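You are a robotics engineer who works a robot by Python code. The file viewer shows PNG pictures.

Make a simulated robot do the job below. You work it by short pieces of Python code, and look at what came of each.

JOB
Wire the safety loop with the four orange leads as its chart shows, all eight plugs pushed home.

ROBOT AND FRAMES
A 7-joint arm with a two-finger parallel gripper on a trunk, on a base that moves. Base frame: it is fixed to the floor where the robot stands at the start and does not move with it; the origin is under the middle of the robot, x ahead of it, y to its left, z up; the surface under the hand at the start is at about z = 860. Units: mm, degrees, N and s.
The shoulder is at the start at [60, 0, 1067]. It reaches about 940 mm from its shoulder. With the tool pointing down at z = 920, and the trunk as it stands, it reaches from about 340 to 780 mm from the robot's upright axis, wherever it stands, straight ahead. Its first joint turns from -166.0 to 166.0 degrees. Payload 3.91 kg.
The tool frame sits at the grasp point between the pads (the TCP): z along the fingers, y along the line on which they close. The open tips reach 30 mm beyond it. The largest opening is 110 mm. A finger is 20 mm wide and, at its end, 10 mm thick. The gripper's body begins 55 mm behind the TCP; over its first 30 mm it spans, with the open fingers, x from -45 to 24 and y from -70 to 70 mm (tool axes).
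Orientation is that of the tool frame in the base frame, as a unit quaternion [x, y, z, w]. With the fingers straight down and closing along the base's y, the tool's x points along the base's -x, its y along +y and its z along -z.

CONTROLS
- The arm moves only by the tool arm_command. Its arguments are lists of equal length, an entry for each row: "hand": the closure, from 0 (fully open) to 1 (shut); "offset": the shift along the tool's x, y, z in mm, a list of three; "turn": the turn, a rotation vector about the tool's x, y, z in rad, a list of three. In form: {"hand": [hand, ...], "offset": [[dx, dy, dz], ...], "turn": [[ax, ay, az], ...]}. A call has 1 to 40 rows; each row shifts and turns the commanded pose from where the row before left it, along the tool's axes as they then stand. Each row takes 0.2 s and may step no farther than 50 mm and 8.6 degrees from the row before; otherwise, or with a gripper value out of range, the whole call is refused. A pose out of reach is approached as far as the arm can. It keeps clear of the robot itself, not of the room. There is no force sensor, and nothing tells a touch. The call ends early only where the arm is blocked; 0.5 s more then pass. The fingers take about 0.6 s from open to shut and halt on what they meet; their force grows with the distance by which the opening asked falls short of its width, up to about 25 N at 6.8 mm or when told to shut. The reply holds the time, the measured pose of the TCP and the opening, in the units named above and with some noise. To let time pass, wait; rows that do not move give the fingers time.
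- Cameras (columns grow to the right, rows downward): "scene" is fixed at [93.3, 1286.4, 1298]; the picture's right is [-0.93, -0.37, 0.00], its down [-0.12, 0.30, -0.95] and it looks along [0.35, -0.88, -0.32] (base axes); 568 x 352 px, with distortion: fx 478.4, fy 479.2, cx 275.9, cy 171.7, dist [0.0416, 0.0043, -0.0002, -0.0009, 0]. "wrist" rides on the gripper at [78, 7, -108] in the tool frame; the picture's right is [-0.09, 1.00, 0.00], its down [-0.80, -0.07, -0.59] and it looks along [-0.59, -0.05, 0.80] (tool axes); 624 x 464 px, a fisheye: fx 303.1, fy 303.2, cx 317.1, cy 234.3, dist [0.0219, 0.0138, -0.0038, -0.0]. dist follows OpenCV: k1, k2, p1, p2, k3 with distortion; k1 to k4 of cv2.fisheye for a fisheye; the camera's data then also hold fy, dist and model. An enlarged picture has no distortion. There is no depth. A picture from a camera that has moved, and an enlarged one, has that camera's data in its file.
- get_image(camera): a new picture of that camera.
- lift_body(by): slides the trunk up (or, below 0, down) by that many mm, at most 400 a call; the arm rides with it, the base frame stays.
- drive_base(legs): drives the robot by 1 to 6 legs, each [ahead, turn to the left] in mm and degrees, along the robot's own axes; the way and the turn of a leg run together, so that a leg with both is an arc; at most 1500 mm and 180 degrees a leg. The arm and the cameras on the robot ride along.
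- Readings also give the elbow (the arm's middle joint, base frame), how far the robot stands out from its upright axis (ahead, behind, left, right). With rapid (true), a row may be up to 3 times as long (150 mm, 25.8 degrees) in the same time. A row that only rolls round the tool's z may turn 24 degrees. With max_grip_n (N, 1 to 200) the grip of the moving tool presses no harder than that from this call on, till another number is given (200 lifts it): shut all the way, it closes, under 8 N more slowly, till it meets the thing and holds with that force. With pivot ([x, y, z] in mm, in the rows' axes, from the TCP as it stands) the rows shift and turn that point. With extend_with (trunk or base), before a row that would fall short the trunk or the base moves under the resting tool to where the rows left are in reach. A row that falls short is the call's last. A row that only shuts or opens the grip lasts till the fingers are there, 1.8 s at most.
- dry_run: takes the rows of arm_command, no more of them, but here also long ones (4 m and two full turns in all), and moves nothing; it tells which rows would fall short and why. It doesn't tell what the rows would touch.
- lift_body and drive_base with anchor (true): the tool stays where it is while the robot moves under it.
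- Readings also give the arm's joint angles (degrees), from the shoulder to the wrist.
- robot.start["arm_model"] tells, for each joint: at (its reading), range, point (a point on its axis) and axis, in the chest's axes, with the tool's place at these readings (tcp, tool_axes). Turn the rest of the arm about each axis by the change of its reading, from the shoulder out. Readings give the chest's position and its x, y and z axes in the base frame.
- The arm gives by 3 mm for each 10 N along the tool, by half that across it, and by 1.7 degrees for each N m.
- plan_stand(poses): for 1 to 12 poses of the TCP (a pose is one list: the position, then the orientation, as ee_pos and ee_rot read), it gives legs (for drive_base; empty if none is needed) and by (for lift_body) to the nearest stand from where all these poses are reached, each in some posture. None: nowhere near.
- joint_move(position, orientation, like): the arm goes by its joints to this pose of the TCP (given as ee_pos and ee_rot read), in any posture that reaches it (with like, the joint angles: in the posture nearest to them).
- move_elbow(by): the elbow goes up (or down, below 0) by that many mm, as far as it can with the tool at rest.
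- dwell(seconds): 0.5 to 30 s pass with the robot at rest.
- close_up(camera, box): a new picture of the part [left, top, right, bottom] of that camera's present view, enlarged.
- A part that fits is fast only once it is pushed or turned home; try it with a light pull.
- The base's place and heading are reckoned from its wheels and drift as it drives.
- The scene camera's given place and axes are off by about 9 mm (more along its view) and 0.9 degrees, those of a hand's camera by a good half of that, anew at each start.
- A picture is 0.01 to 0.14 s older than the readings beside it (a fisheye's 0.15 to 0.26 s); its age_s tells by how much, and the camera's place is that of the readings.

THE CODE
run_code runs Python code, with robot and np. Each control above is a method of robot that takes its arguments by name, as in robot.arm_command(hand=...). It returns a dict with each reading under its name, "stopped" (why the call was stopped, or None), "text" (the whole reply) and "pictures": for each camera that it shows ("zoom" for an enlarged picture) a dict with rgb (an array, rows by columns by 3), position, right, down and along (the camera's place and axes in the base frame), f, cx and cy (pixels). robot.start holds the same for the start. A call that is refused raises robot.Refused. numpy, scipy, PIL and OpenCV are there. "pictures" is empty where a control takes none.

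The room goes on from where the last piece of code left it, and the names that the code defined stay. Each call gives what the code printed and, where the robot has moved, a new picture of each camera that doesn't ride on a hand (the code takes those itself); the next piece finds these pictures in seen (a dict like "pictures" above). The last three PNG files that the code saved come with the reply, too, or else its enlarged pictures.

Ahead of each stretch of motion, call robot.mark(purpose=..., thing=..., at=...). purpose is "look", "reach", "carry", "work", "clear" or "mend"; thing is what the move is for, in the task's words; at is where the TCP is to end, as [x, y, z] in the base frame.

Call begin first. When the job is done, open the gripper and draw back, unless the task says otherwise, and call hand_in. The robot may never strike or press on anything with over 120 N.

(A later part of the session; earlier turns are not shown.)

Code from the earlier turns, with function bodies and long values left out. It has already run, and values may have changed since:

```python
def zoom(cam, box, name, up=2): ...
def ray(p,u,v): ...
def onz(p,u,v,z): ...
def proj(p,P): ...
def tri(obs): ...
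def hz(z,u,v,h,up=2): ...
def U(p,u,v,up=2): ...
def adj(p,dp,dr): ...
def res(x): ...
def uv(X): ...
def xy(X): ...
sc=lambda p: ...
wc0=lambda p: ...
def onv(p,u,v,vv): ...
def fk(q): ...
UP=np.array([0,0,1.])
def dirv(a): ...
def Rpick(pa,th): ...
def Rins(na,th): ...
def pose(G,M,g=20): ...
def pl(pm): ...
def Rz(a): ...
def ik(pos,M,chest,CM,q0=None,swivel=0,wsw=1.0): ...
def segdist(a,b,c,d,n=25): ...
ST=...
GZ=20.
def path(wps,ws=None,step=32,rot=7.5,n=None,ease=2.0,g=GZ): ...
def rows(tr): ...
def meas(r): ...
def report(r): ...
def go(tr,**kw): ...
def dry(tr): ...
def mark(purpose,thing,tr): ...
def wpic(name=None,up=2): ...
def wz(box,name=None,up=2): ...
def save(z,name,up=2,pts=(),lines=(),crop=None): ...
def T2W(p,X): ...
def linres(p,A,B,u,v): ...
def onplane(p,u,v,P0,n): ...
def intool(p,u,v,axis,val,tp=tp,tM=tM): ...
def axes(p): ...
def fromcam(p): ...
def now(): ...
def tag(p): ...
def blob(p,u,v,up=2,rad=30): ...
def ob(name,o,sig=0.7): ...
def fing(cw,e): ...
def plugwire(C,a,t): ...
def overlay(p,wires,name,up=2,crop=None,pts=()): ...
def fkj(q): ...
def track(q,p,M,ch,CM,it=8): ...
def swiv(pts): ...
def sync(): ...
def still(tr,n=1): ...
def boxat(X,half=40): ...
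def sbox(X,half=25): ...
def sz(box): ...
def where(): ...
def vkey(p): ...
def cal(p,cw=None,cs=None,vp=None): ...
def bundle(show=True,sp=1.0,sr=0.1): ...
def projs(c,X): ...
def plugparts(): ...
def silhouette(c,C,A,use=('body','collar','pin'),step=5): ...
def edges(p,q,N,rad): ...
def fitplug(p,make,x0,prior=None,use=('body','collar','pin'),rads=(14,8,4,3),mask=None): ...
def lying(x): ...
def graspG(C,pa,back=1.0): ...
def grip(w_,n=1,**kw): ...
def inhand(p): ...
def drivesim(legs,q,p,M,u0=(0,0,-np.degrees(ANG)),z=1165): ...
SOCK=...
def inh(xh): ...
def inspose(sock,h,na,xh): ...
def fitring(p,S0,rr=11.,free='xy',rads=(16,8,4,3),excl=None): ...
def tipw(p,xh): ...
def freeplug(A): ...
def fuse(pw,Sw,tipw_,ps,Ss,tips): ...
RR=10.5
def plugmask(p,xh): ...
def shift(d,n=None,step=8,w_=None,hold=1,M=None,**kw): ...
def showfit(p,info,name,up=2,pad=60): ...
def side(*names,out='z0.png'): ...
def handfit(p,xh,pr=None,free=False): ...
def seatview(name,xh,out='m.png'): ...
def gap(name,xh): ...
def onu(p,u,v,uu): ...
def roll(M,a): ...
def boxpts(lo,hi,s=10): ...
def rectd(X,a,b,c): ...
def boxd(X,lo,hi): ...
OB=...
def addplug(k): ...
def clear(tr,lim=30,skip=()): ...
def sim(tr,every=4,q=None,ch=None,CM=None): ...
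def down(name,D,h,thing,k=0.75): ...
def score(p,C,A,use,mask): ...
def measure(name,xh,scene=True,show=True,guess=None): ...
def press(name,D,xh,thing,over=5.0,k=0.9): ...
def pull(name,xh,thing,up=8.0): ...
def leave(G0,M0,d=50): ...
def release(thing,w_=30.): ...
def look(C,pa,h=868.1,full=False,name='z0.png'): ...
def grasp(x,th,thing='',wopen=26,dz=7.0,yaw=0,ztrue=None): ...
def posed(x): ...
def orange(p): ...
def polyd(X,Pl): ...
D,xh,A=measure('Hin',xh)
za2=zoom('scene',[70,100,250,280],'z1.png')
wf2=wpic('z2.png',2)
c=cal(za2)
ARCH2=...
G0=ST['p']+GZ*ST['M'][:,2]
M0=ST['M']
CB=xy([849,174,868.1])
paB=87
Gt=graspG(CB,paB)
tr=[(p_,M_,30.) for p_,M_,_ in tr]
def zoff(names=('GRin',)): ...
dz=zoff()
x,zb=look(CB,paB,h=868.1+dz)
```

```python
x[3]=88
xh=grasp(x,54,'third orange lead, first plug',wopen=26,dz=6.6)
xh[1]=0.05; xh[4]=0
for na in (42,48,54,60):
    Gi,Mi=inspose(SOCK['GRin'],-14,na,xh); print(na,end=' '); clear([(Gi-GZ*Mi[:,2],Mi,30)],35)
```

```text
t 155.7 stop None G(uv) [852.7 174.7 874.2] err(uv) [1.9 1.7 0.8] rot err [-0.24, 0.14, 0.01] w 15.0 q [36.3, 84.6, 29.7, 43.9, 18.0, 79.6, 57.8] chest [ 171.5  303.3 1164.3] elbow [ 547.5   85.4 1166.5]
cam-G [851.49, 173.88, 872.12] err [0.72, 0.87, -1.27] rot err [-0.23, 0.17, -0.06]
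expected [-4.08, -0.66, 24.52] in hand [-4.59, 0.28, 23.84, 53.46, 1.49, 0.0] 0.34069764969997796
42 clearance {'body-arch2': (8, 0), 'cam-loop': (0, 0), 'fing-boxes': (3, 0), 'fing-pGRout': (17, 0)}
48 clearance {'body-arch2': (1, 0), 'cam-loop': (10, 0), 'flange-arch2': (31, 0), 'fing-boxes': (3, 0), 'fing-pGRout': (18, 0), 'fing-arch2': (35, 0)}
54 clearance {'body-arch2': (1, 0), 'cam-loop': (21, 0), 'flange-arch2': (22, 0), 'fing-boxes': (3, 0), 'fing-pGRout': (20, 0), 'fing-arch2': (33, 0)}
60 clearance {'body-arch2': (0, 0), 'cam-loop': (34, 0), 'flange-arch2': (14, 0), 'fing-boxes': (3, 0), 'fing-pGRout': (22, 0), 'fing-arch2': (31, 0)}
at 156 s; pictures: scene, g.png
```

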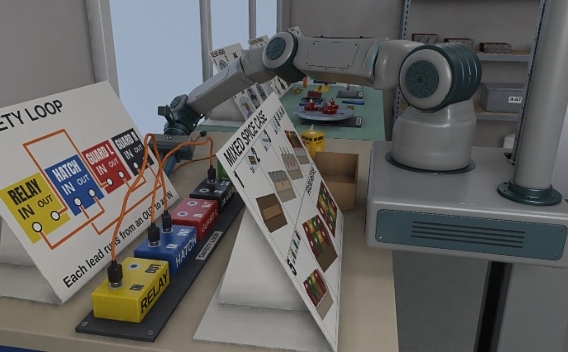

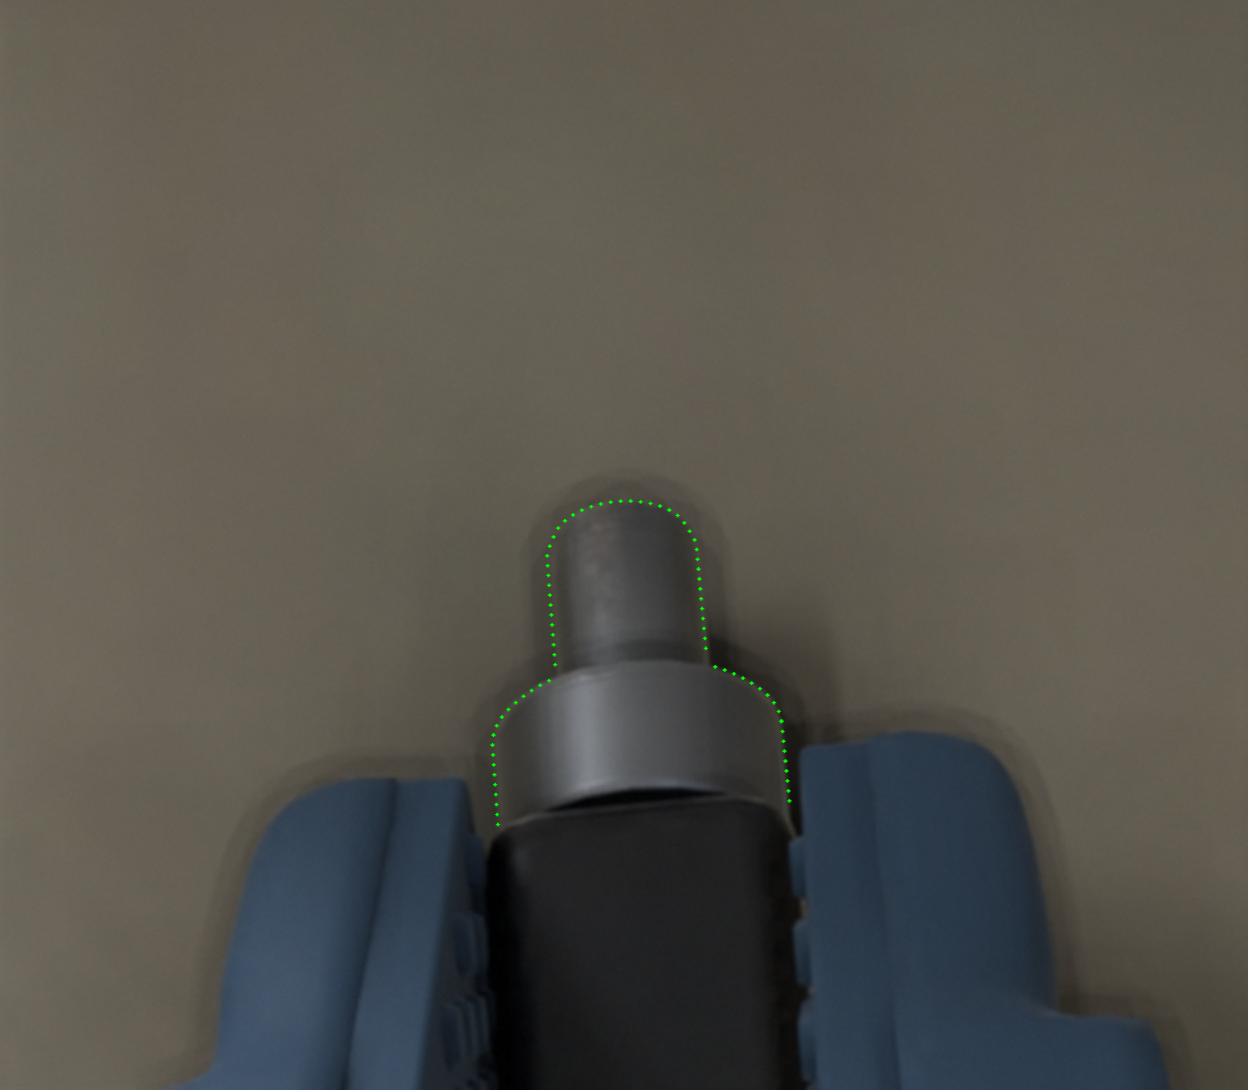

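```python
sync(); G0=ST['p']+GZ*ST['M'][:,2]; M0=ST['M']; na=55
Gi,Mi=inspose(SOCK['GRin'],15,na,xh)
tr=still(path([(G0+xy([-4,2,50]),Rpick(88,51)),(xy([805,205,1030]),Rpick(85,25)),(xy([752,285,1035]),Rpick(68,-18)),(Gi+xy([26,0,16]),Mi),(Gi,Mi)],step=25,rot=6.5,ease=3),2)
sim(tr,5); clear(tr,35); dry(tr)
```

```text
0 G [851. 174. 878.] q [36. 84. 30. 45. 18. 79. 58.] e 0.0 d 704 sw 30 elb [ 546.   86. 1172.] wr [ 845.   -7. 1011.]
5 G [828. 188. 993.] q [37. 60. 27. 69. 15. 68. 65.] e 0.0 d 644 sw 23 elb [ 514.  103. 1327.] wr [ 821.   44. 1166.]
10 G [ 786.  230. 1033.] q [20. 38. 14. 91.  1. 51. 88.] e 0.0 d 565 sw 9 elb [ 480.  215. 1440.] wr [ 778.  192. 1255.]
15 G [ 750.  287. 1035.] q [ -8.  37.  -3.  93. -18.  60. 128.] e 0.0 d 556 sw -2 elb [ 489.  334. 1445.] wr [ 779.  355. 1247.]
20 G [694. 317. 957.] q [-19.  48.  -8.  94. -20.  67. 149.] e 0.0 d 554 sw -6 elb [ 526.  396. 1389.] wr [ 771.  427. 1137.]
23 G [688. 317. 954.] q [-20.  48.  -8.  95. -20.  66. 150.] e 0.0 d 549 sw -6 elb [ 525.  396. 1390.] wr [ 765.  426. 1135.]
limit margin [126.  34. 117.  43. 144.  36.  22.] max e 0.0 max step 9.0 arm axis to {'fore-loop': (129, 18), 'fore-green': (147, 0), 'fore-spices': (141, 0)}
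clearance {'body-table': (28, 0), 'body-arch2': (-1, 20), 'cam-loop': (25, 18), 'flange-arch2': (33, 21), 'fing-boxes': (32, 21), 'fing-table': (4, 0), 'fing-pGRout': (24, 21), 'fing-arch2': (15, 21)}
24 rows: every row is in reach
at 156 s; pictures: scene
```

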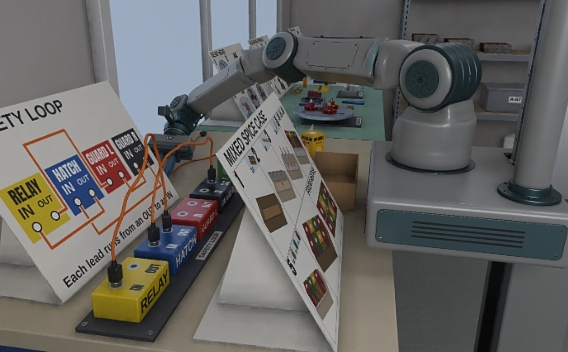

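```python
mark('carry','third orange lead, first plug to GUARD R IN',tr); r=go(tr); where()
z=zoom('scene',[100,90,290,250],'z1.png')
D,xh,A=measure('GRin',xh,guess=np.zeros(3))
```

```text
t 160.6 stop None G(uv) [689.3 318.3 956.3] err(uv) [0.8 1.4 2.1] rot err [0.28, -0.21, -0.29] w 15.0 q [-19.3, 47.9, -7.5, 94.8, -19.9, 66.6, 150.0] chest [ 171.6  303.5 1164.5] elbow [ 523.6  395.  1389.8]
cam-G [689.97, 318.05, 956.06] err [1.44, 1.26, 1.89] rot err [0.15, -0.32, -0.25]
hand [-4.49, 0.07, 23.97, 53.46, 0.76, 0.0] axis [-0.3, 0.6] D wrist [1.05, 0.38, 16.63] by size [0.82, 0.09, 16.35] rms 0.49 0.25
fused [0.72, -0.03, 16.38] t0 -1.0 t -0.0 res 0.9 rms 0.49
at 161 s; pictures: scene, z1.png, m.png
```

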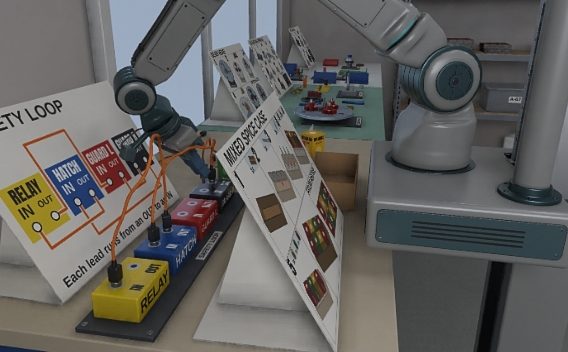

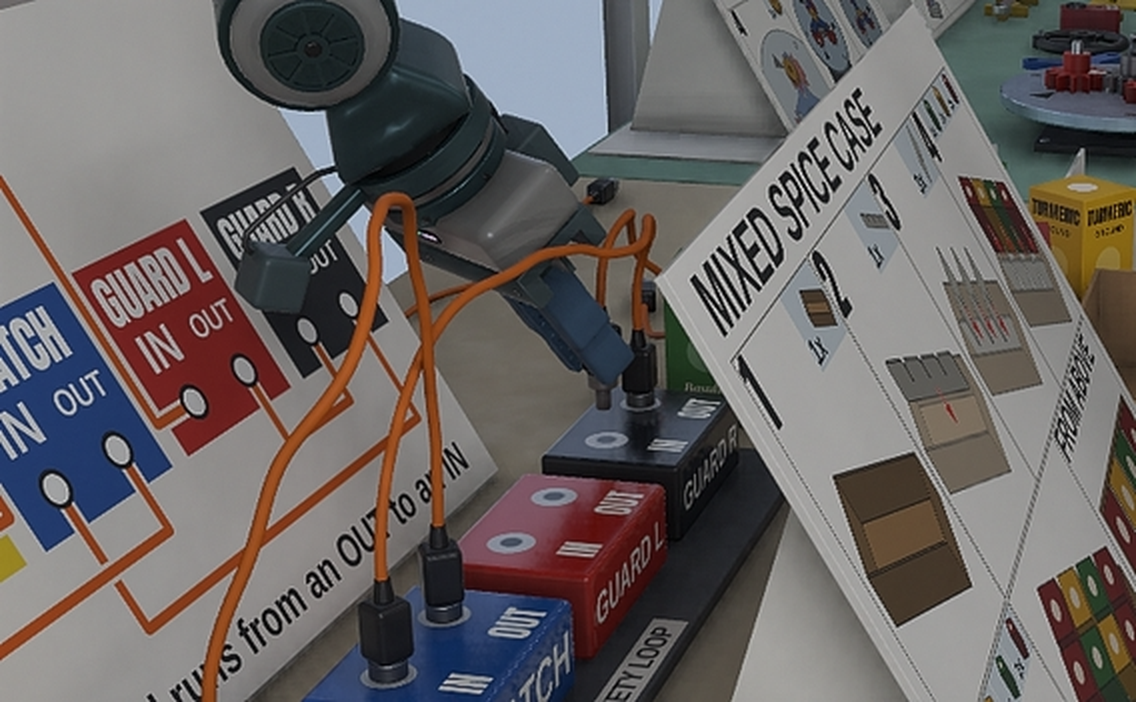

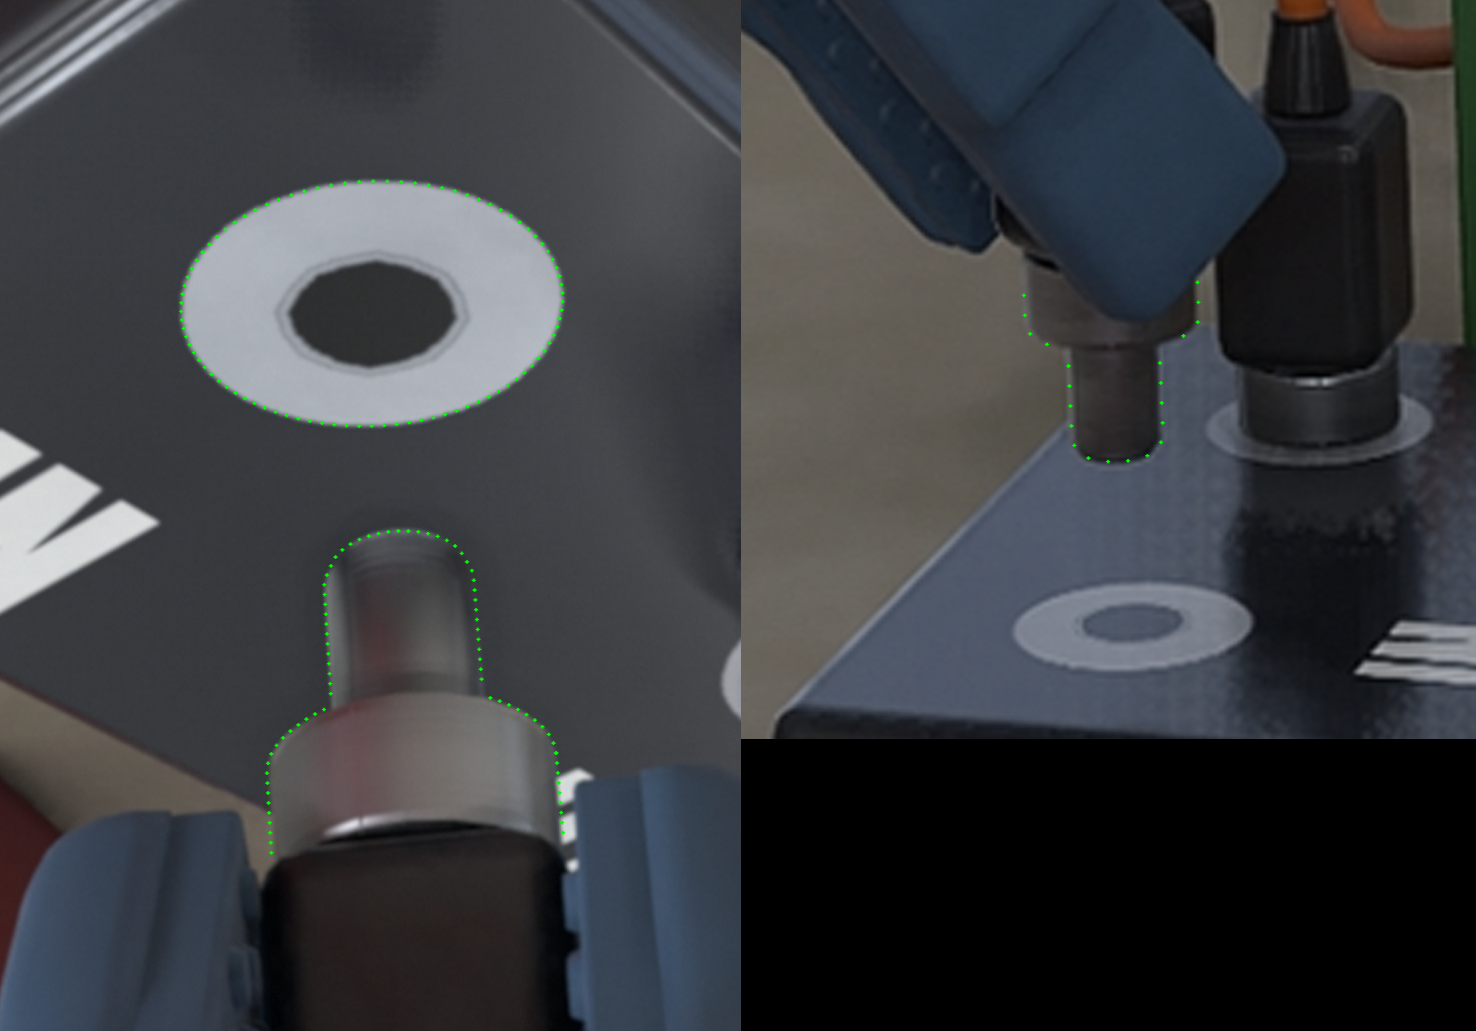

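```python
import inspect
print(D,xh)
zoom('scene',[70,90,290,300],'z1.png')
```

```text
[ 0.7  0.1 16.4] [-4.5  0.1 24.  53.5  0.8  0. ]
at 161 s; pictures: z1.png
```

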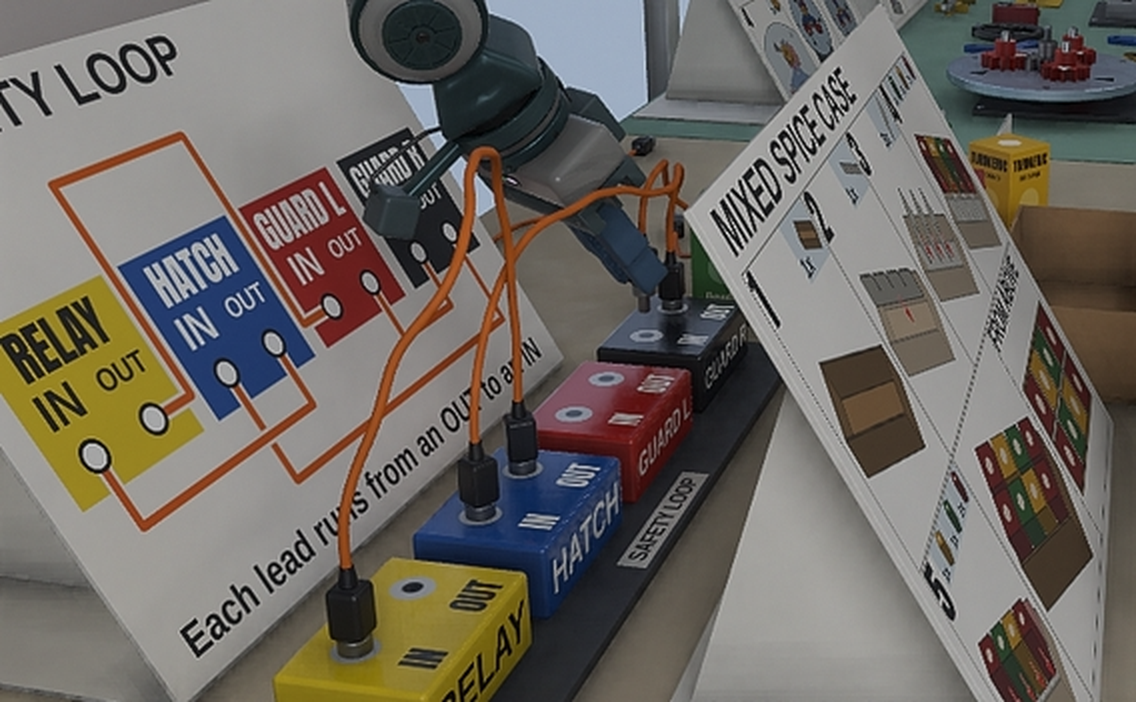

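```python
thing='third orange lead, first plug (GUARD R IN)'
down('GRin',D,2.5,thing,k=.85)
D,xh,A=measure('GRin',xh)
```

```text
t 161.9 stop None G(uv) [689.9 317.5 941.7] err(uv) [ 0.6 -0.6 -0.5] rot err [0.02, 0.1, 0.05] w 15.0 q [-18.3, 49.1, -6.1, 94.9, -20.9, 65.5, 151.3] chest [ 171.6  303.5 1164.5] elbow [ 529.8  391.2 1382.9]
cam-G [689.88, 315.84, 943.18] err [0.54, -2.25, 1.0] rot err [0.06, 0.08, 0.02]
hand [-4.5, 0.12, 23.95, 53.46, 0.76, 0.0] axis [-0.4, 0.6] D wrist [-0.42, -0.3, 3.77] by size [-0.49, -0.39, 3.69] rms 0.32 0.01
fused [-0.61, -0.55, 3.58] t0 -0.8 t -0.2 res 0.2 rms 0.32
at 162 s; pictures: scene, m.png
```

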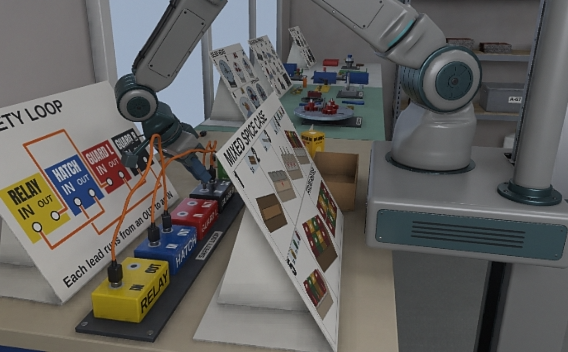

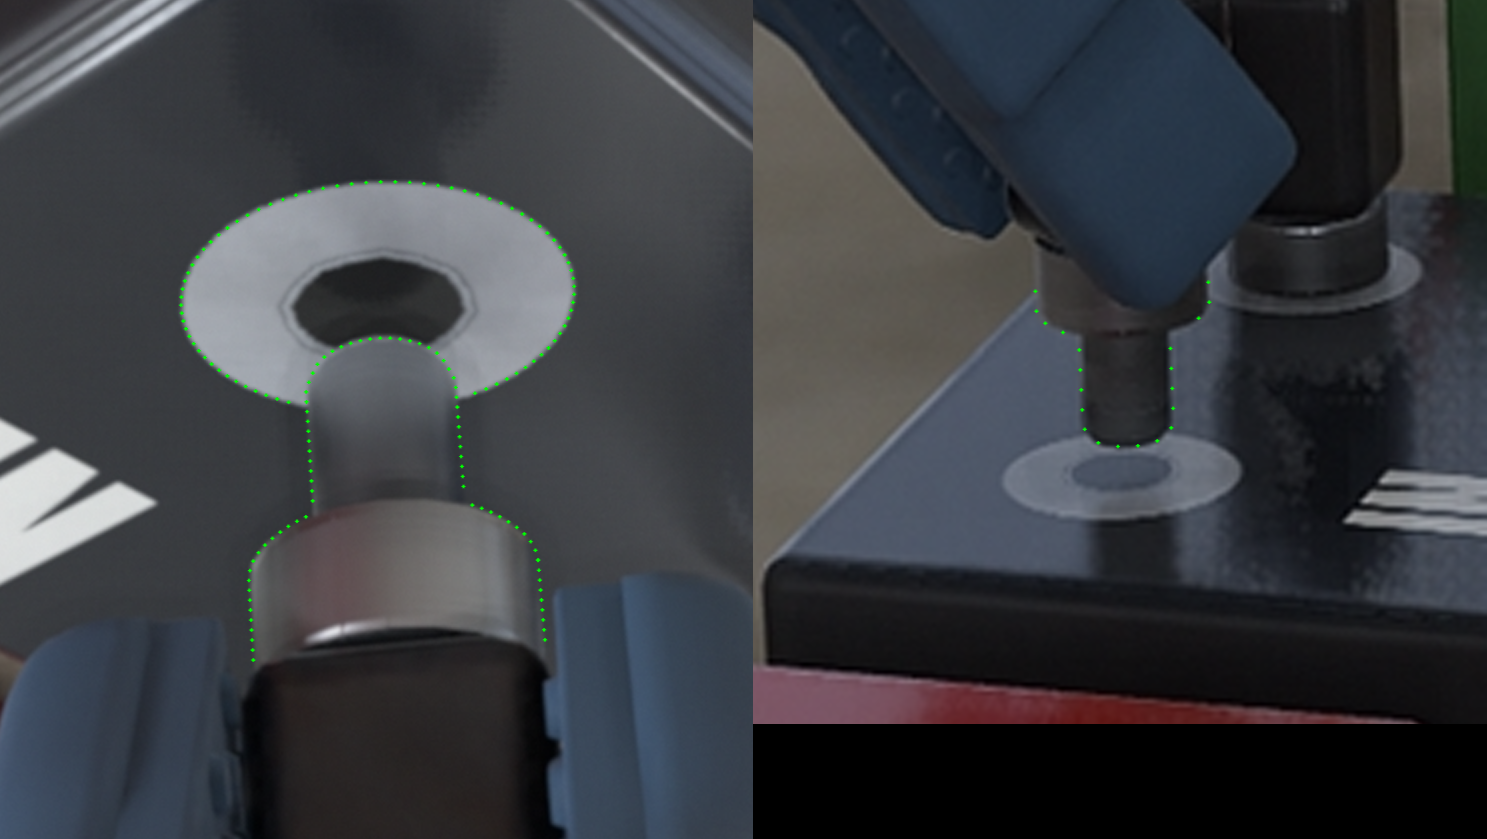

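```python
r_=press('GRin',D,xh,thing,k=.8)
```

```text
t 163.8 stop None G(uv) [689.  318.2 928. ] err(uv) [-1.3  2.   5. ] rot err [-0.51, 0.22, 0.02] w 15.0 q [-18.7, 51.4, -6.5, 93.9, -20.8, 64.9, 151.8] chest [ 169.2  302.8 1164. ] elbow [ 537.7  396.2 1371.5]
cam-G [689.03, 317.31, 927.6] err [-1.27, 1.17, 4.66] rot err [-0.5, 0.24, 0.0]
at 164 s; pictures: scene, m.png
```

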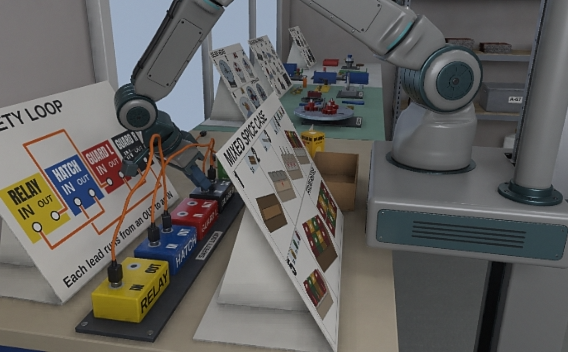

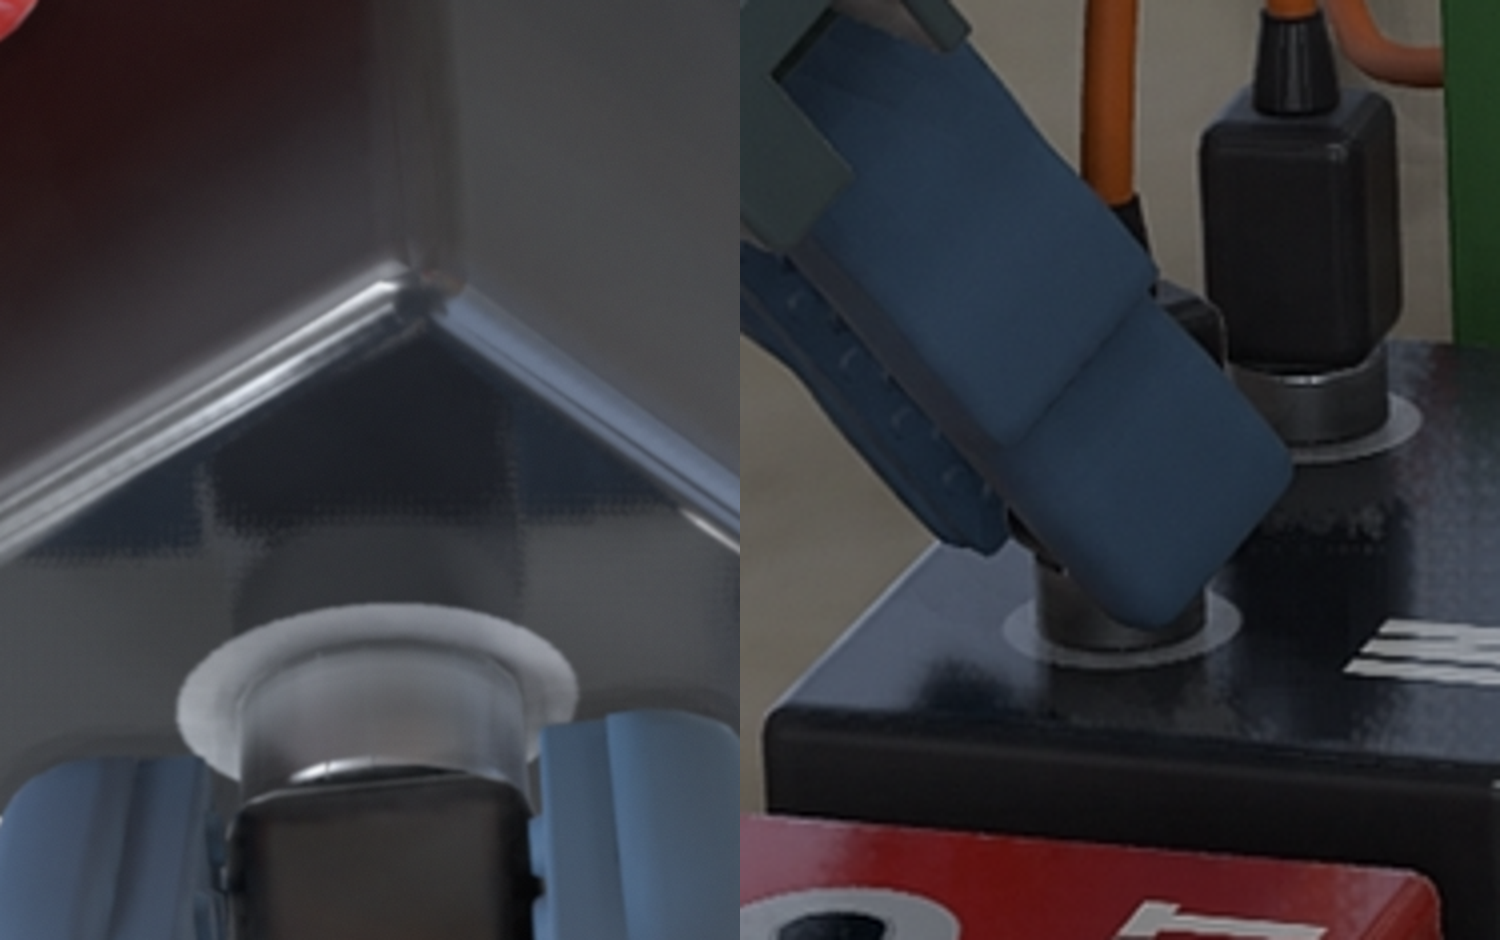

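```python
r_=pull('GRin',xh,thing,8.0)
zoom('scene',[185,120,255,200],'z1.png')
```

```text
t 164.9 stop None G(uv) [690.4 317.6 927.2] err(uv) [ 0.   1.2 -3.6] rot err [0.32, 0.0, -0.1] w 15.0 q [-18.5, 50.8, -6.4, 94.6, -20.5, 64.1, 151.5] chest [ 172.3  303.5 1163.9] elbow [ 535.8  394.6 1372.5]
cam-G [688.67, 318.42, 927.82] err [-1.7, 2.11, -3.0] rot err [0.13, 0.05, 0.03]
at 165 s; pictures: scene, m.png, z1.png
```

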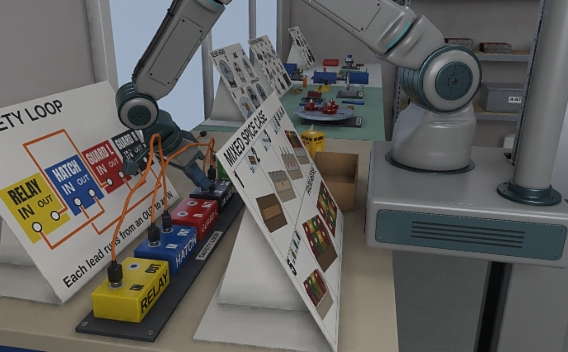

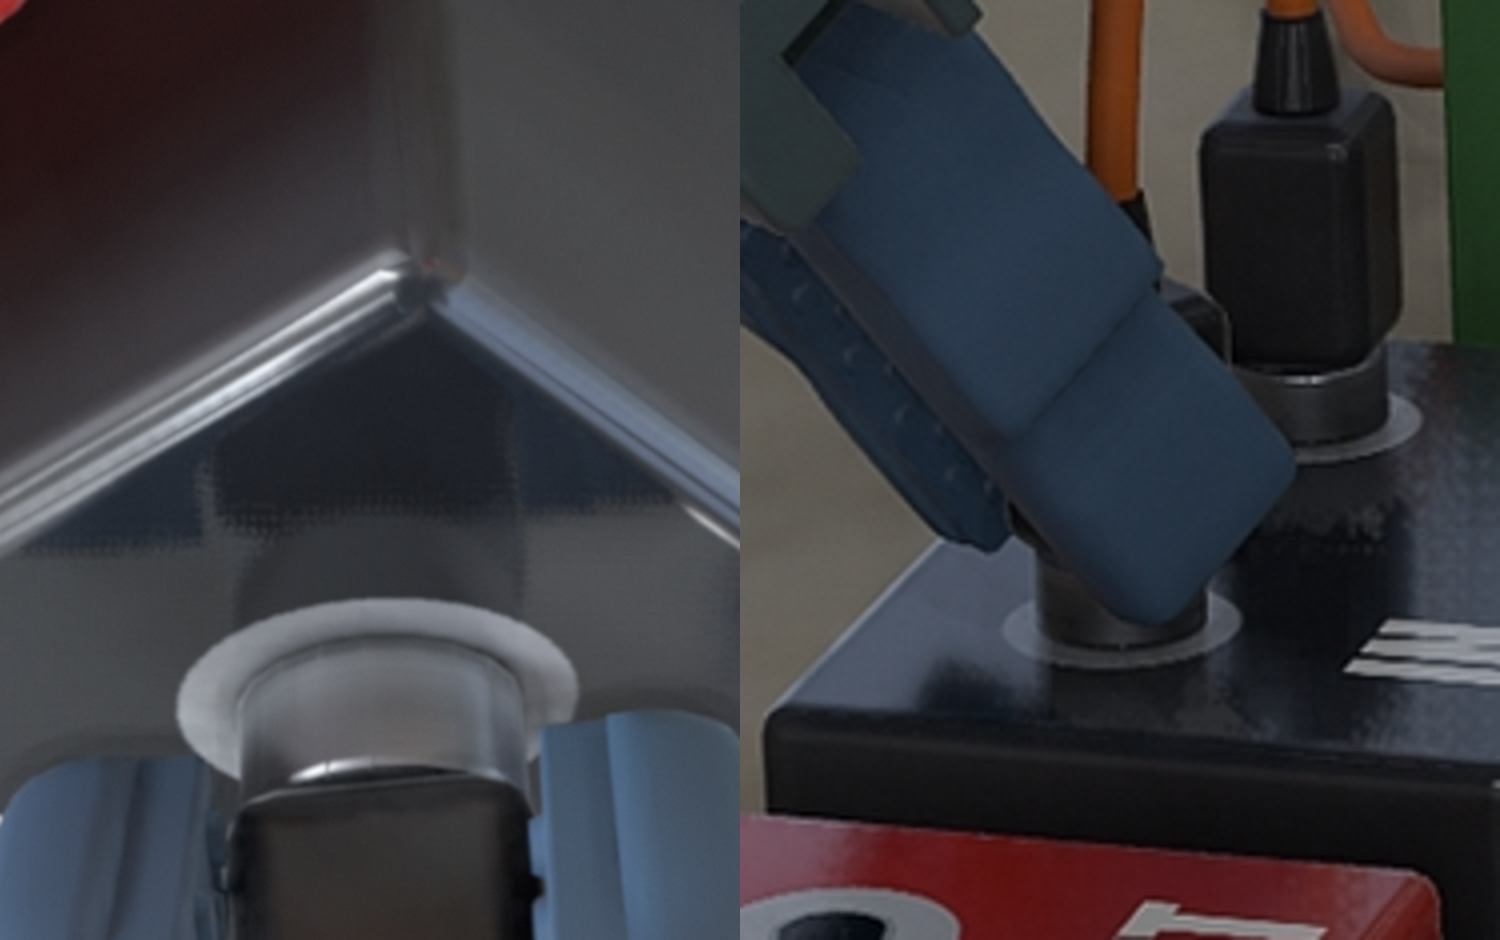

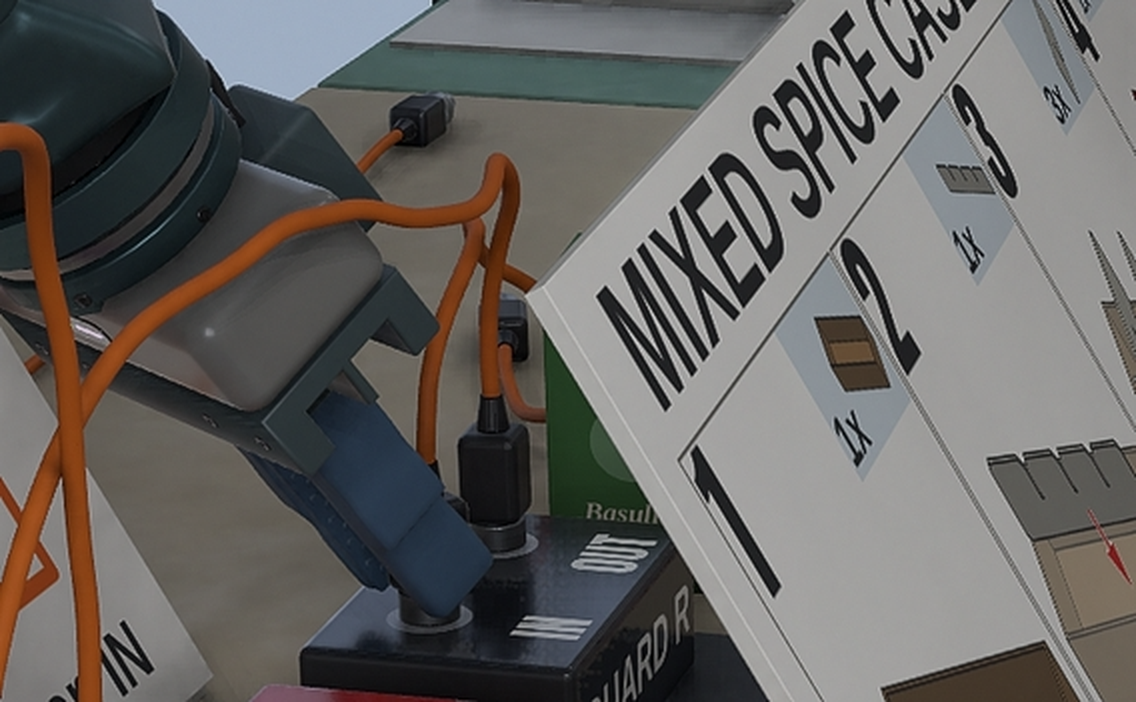

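```python
addplug('GRin')
print(list(OB))
p=zoom('scene',[185,120,255,200],'z1.png')
print(uv(hz(cal(p),510,328,868.1)), uv(hz(cal(p),420,118,868.1)), uv(hz(cal(p),530,415,862.5)))
ps=zoom('scene',[212,148,236,172],'z2.png')
```

```text
['loop', 'spice', 'green', 'spices', 'papr', 'boxes', 'table', 'pRin', 'pHout', 'pGRout', 'arch1', 'pHin', 'arch2', 'pGRin']
[779.8 -32.  868.1] [ 898.3 -279.5  868.1] [751.3  35.1 862.5]
at 165 s; pictures: z1.png, z2.png
```

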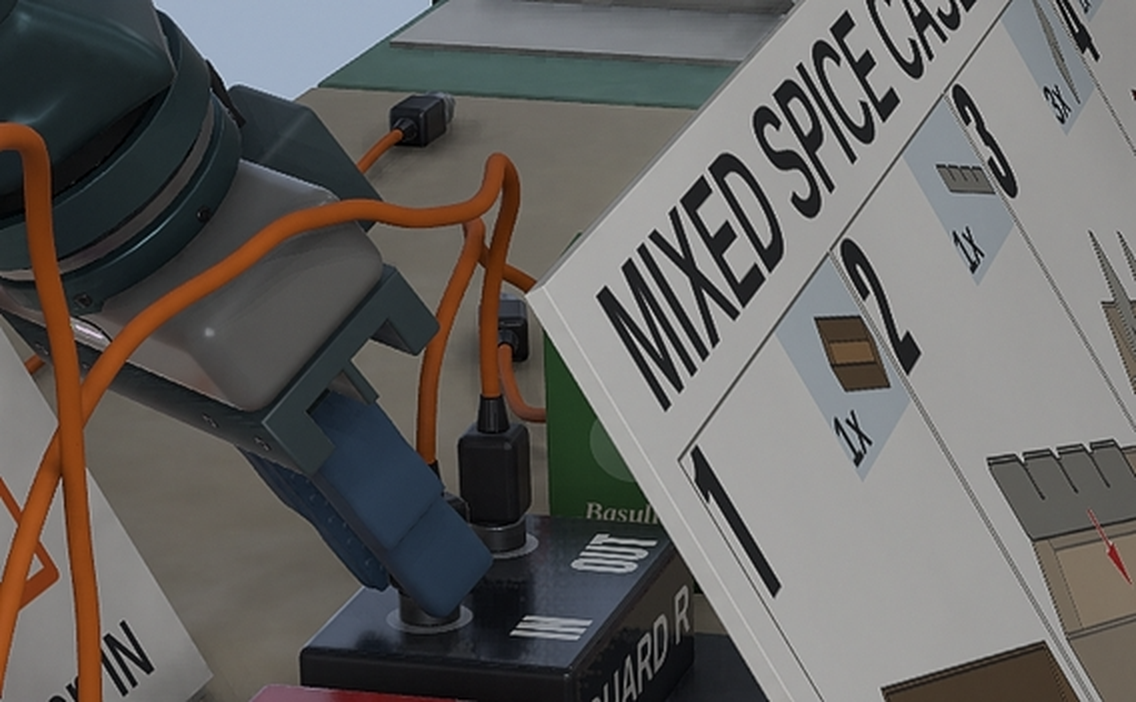

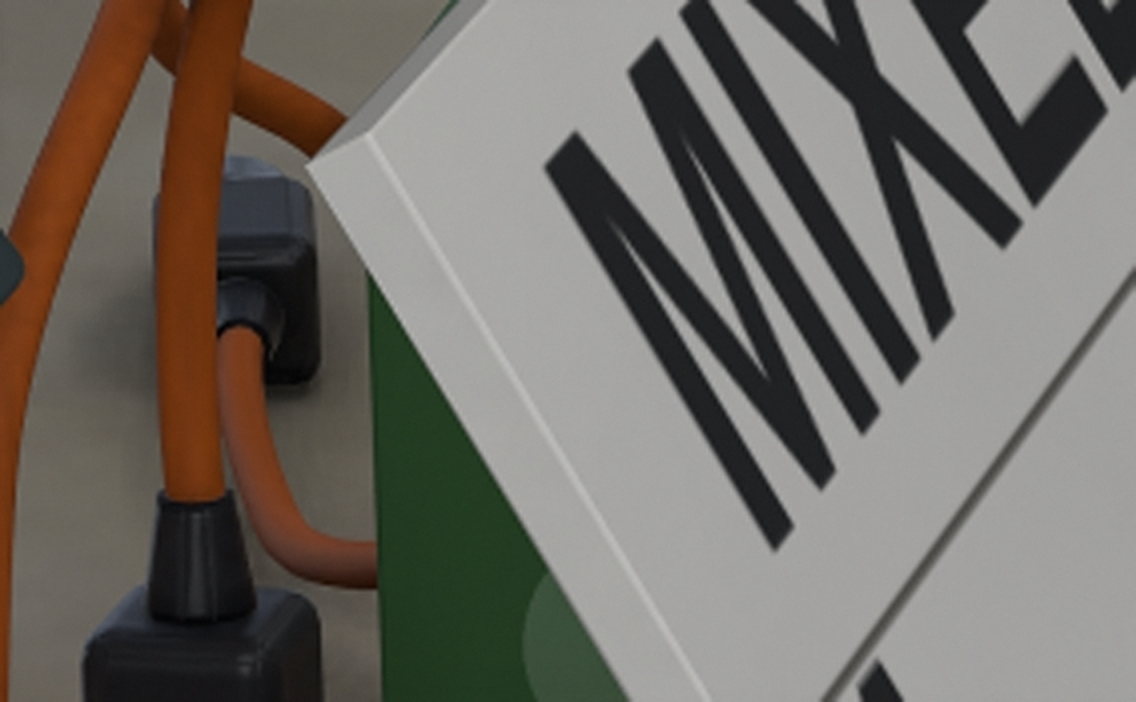

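```python
x,info=fitplug(ps,lying,[779.8,-32,868.1,-71],prior=np.array([5,8,.005,6]),rads=(10,6,4,3),use=('body','collar')); print(x,info['rms']); showfit(ps,info,'z2.png',pad=150)
sync(); G0=ST['p']+GZ*ST['M'][:,2]; M0=ST['M']; print(uv(G0))
pa=-72; th=45; C=xy([779.5,-31,868.1]); Gt=graspG(C,pa)
def plan():
    wps=[(G0+38*dirv(55)+UP*30,M0),(xy([765,335,1050]),Rins(66,55)),(xy([785,215,1085]),roll(Rins(92,55),-40)),(xy([790,100,1060]),roll(Rins(100,50),-120)),(xy([785,10,985]),roll(Rpick(pa,48),10)),(Gt+xy([0,12,62]),Rpick(pa,th))]
    tr=path(wps); return [(p_,M_,30.) for p_,M_,_ in tr]
tr=plan(); print(len(tr)); sim(tr,4); clear(tr,35)
tr2=[(Gt-GZ*Rpick(pa,t)[:,2],Rpick(pa,t),26.) for t in (45,)]
for t in (38,42,45,50): print(t); clear([(Gt-GZ*Rpick(pa,t)[:,2],Rpick(pa,t),26.)],40)
```

```text
[781.2 -29.7 868.1 -71.2] 0.18563580521118164
[688.7 318.4 927.8]
37
0 G [693. 327. 933.] q [-19.  51.  -6.  93. -20.  66. 152.] e 0.0 d 556 sw -5 elb [ 536.  398. 1375.] wr [ 770.  436. 1115.]
4 G [ 754.  339. 1034.] q [-19.  46.  -5.  81. -22.  78. 142.] e 0.0 d 604 sw -4 elb [ 520.  391. 1399.] wr [ 814.  454. 1217.]
8 G [ 780.  305. 1070.] q [-15.  42.  -3.  83. -31.  74. 120.] e 0.0 d 597 sw -2 elb [ 505.  370. 1423.] wr [ 808.  431. 1254.]
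12 G [ 784.  237. 1084.] q [ -7.  36.   1.  90. -40.  65.  89.] e 0.0 d 568 sw 1 elb [ 487.  329. 1447.] wr [ 787.  367. 1268.]
16 G [ 787.  190. 1084.] q [  2.  34.   5.  94. -46.  58.  58.] e 0.0 d 552 sw 3 elb [ 477.  296. 1457.] wr [ 774.  316. 1269.]
20 G [ 789.  152. 1077.] q [  8.  34.   9.  96. -50.  55.  30.] e 0.0 d 546 sw 5 elb [ 476.  269. 1456.] wr [ 769.  278. 1262.]
24 G [ 790.  116. 1065.] q [ 13.  36.  11.  96. -57.  54.   4.] e 0.0 d 543 sw 7 elb [ 481.  250. 1449.] wr [ 767.  251. 1244.]
28 G [ 790.   74. 1046.] q [ 14.  39.   9.  99. -70.  51. -16.] e 0.0 d 532 sw 6 elb [ 492.  240. 1437.] wr [ 757.  229. 1206.]
32 G [ 788.   27. 1004.] q [ 16.  43.   6. 102. -86.  44. -31.] e 0.0 d 519 sw 4 elb [ 508.  224. 1416.] wr [ 738.  190. 1152.]
36 G [779. -18. 937.] q [ 21.  50.   4.  99. -92.  37. -46.] e 0.0 d 530 sw 3 elb [ 527.  189. 1379.] wr [ 730.  133. 1096.]
limit margin [143.  67. 136.  45.  72.  36.  20.] max e 0.0 max step 8.0 arm axis to {'fore-loop': (125, 1), 'fore-green': (147, 36)}
clearance {'body-arch2': (1, 0), 'cam-loop': (22, 1), 'flange-arch2': (27, 0), 'fing-boxes': (11, 0), 'fing-pGRout': (32, 0), 'fing-arch2': (29, 0), 'fing-pGRin': (1, 0)}
38
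clearance {'body-green': (39, 0), 'body-spices': (36, 0), 'flange-green': (40, 0), 'fing-table': (1, 0)}
42
clearance {'body-green': (34, 0), 'body-spices': (32, 0), 'flange-green': (30, 0), 'wrist-green': (33, 0), 'fing-table': (1, 0)}
45
clearance {'body-green': (31, 0), 'body-spices': (30, 0), 'body-table': (39, 0), 'flange-green': (23, 0), 'wrist-green': (25, 0), 'fing-table': (1, 0)}
50
clearance {'body-green': (26, 0), 'body-spices': (28, 0), 'body-table': (31, 0), 'flange-green': (10, 0), 'wrist-green': (11, 0), 'wrist-spices': (38, 0), 'fing-table': (1, 0)}
at 165 s; pictures: z2.png
```

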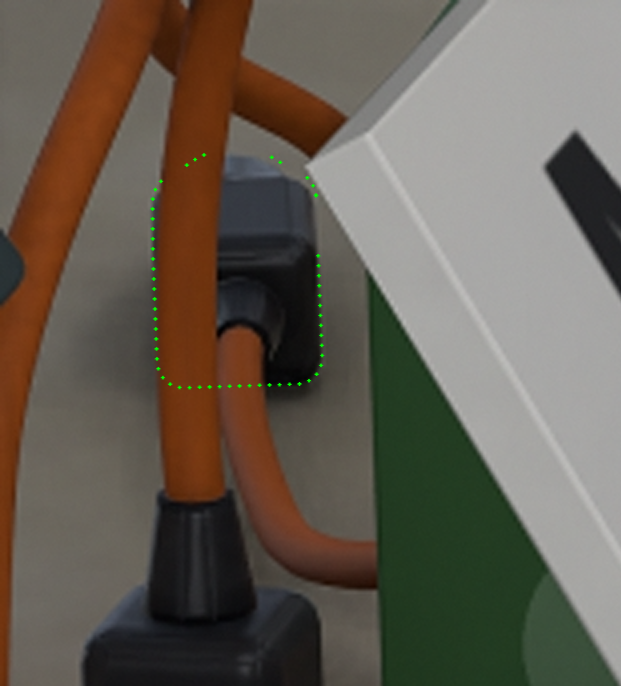

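```python
release(thing,30.)
C=xy([781.2,-29.7,868.1]); pa=-71.5; Gt=graspG(C,pa)
tr=plan()
robot.mark(purpose='clear',thing=thing,at=[float(a) for a in tr[5][0]])
thing='third orange lead, second plug (GUARD L OUT)'
# one flowing path, cut where the hand camera sees the cable
k=22
mark('reach',thing,tr); go(still(tr[:k],2)); where(); rest=tr[k:]
wp=wpic('w.png',2); zoom('scene',[150,100,280,220],'z1.png')
```

```text
t 165.6 stop None G(uv) [690.6 318.5 931.5] err(uv) [1.9 0.1 3.7] rot err [0.01, -0.08, 0.08] w 30.1 q [-18.4, 50.6, -6.4, 94.3, -20.5, 64.6, 151.3] chest [ 171.9  303.5 1164.1] elbow [ 535.6  394.9 1373.5]
t 170.6 stop None G(uv) [ 792.5  144.2 1077.1] err(uv) [2.6 1.  2.8] rot err [-0.21, -0.09, 0.26] w 30.1 q [8.8, 34.9, 8.9, 95.0, -50.8, 54.7, 21.9] chest [ 171.3  303.6 1164.4] elbow [ 479.5  265.2 1456.5]
cam-G [791.72, 144.74, 1076.98] err [1.97, 1.59, 2.62] rot err [-0.19, 0.08, 0.11]
at 171 s; pictures: scene, w.png, z1.png
```

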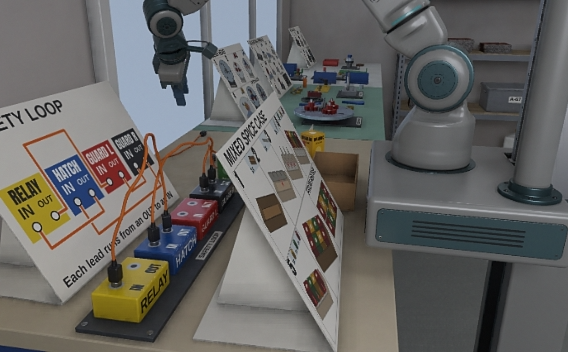

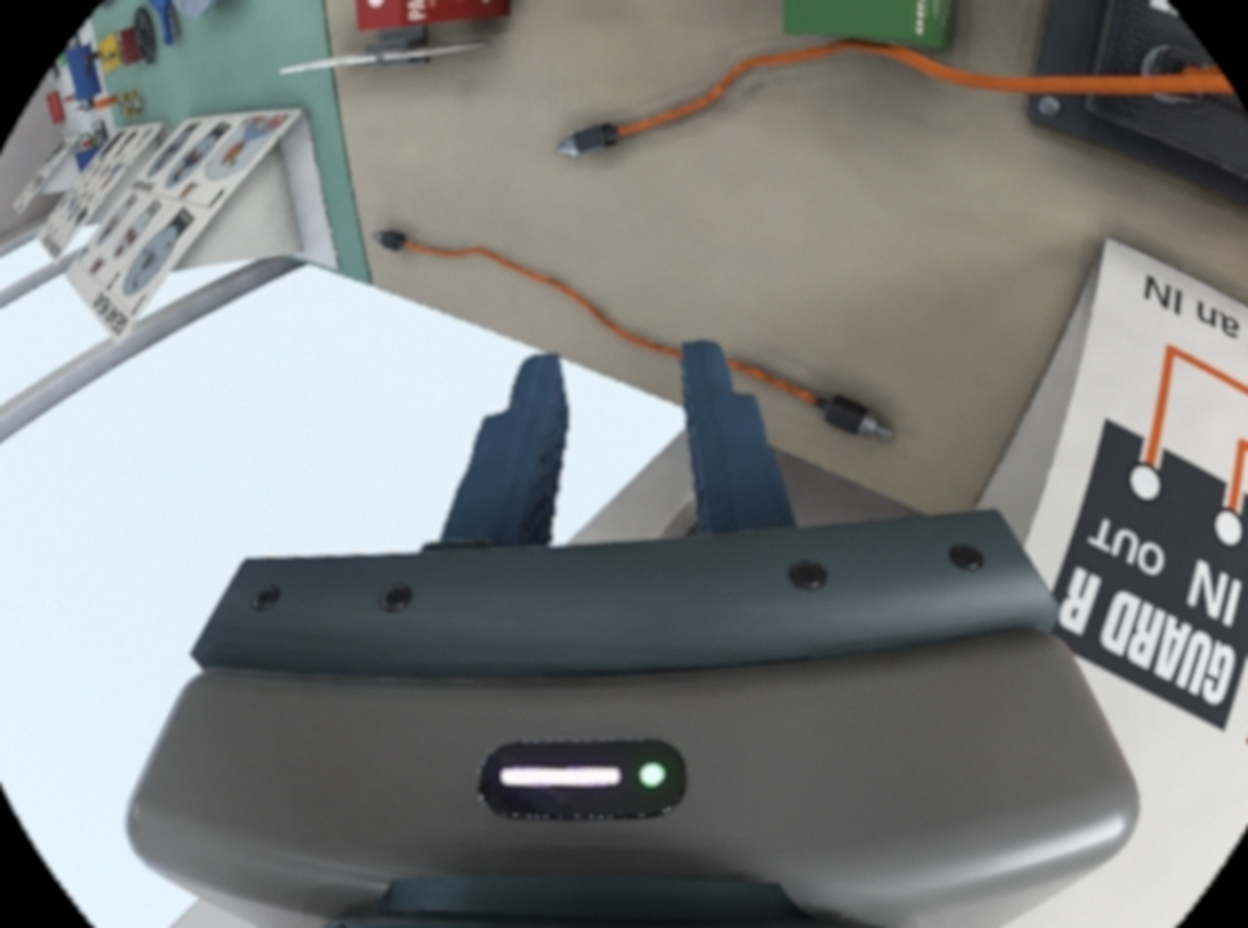

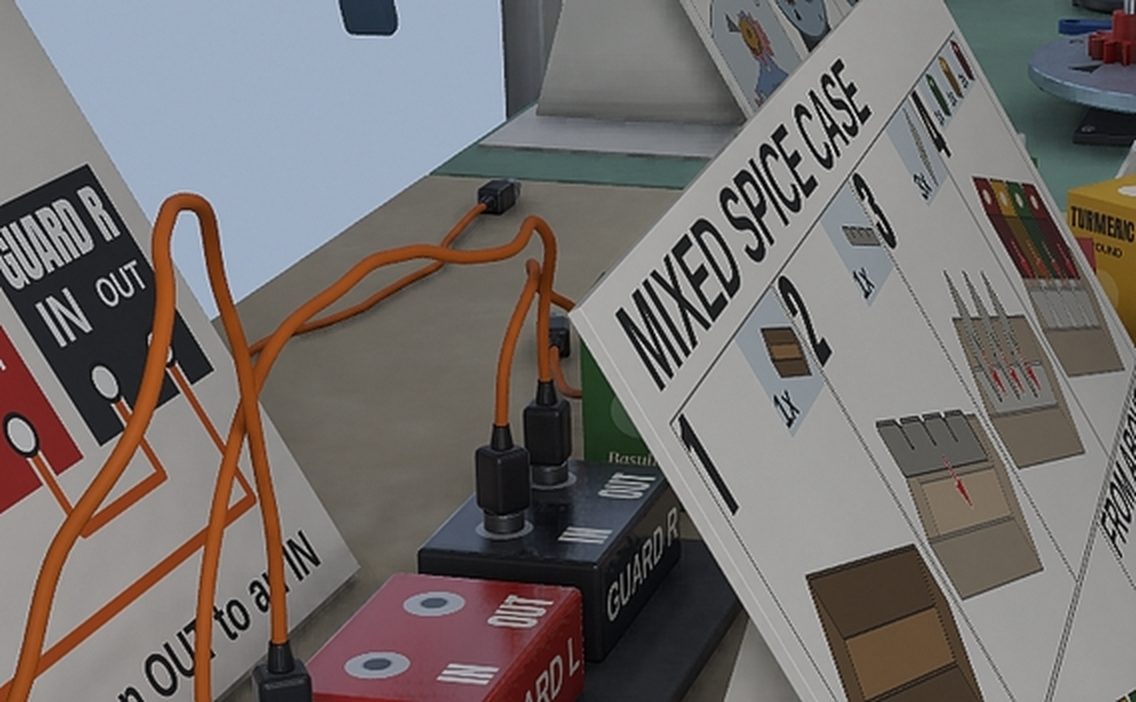

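```python
now(); wp=ST['pic']; c=cal(wp); print(uv(c['position']))
for a,b in ((785,33),(948,47)):
    print([uv(hz(c,a,b,z)).round(0).tolist() for z in (860,905,951)])
for a,b in ((630,130),(720,90),(750,62),(855,46),(950,75),(1100,83)):
    print((a,b),[uv(hz(c,a,b,z)).round(0).tolist() for z in (862.5,905,951,990)])
x,zb=look(C,pa,name='z0.png')
xC,zc=look(xy([913.2,160.9,868.1]),86.6,name='z2.png')
wz([380,0,520,70],'z1.png');
```

```text
[ 704.1  216.5 1177.8]
[[707.0, 89.0, 860.0], [706.0, 107.0, 905.0], [706.0, 126.0, 951.0]]
[[700.0, 171.0, 860.0], [701.0, 178.0, 905.0], [701.0, 184.0, 951.0]]
(630, 130) [[773.0, -4.0, 862.0], [763.0, 26.0, 905.0], [753.0, 58.0, 951.0], [745.0, 85.0, 990.0]]
(720, 90) [[742.0, 55.0, 862.0], [737.0, 77.0, 905.0], [731.0, 101.0, 951.0], [727.0, 120.0, 990.0]]
(750, 62) [[724.0, 72.0, 862.0], [722.0, 91.0, 905.0], [719.0, 113.0, 951.0], [716.0, 130.0, 990.0]]
(855, 46) [[708.0, 127.0, 862.0], [708.0, 139.0, 905.0], [707.0, 152.0, 951.0], [707.0, 163.0, 990.0]]
(950, 75) [[713.0, 175.0, 862.0], [712.0, 180.0, 905.0], [711.0, 186.0, 951.0], [710.0, 192.0, 990.0]]
(1100, 83) [[698.0, 242.0, 862.0], [698.0, 239.0, 905.0], [699.0, 235.0, 951.0], [700.0, 232.0, 990.0]]
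plug [780.1 -26.1 868.1 -71.9] 0.45608774942245656
plug [915.1 161.9 868.1  88.2] 0.5198414115733554
at 171 s; pictures: z0.png, z2.png, z1.png
```

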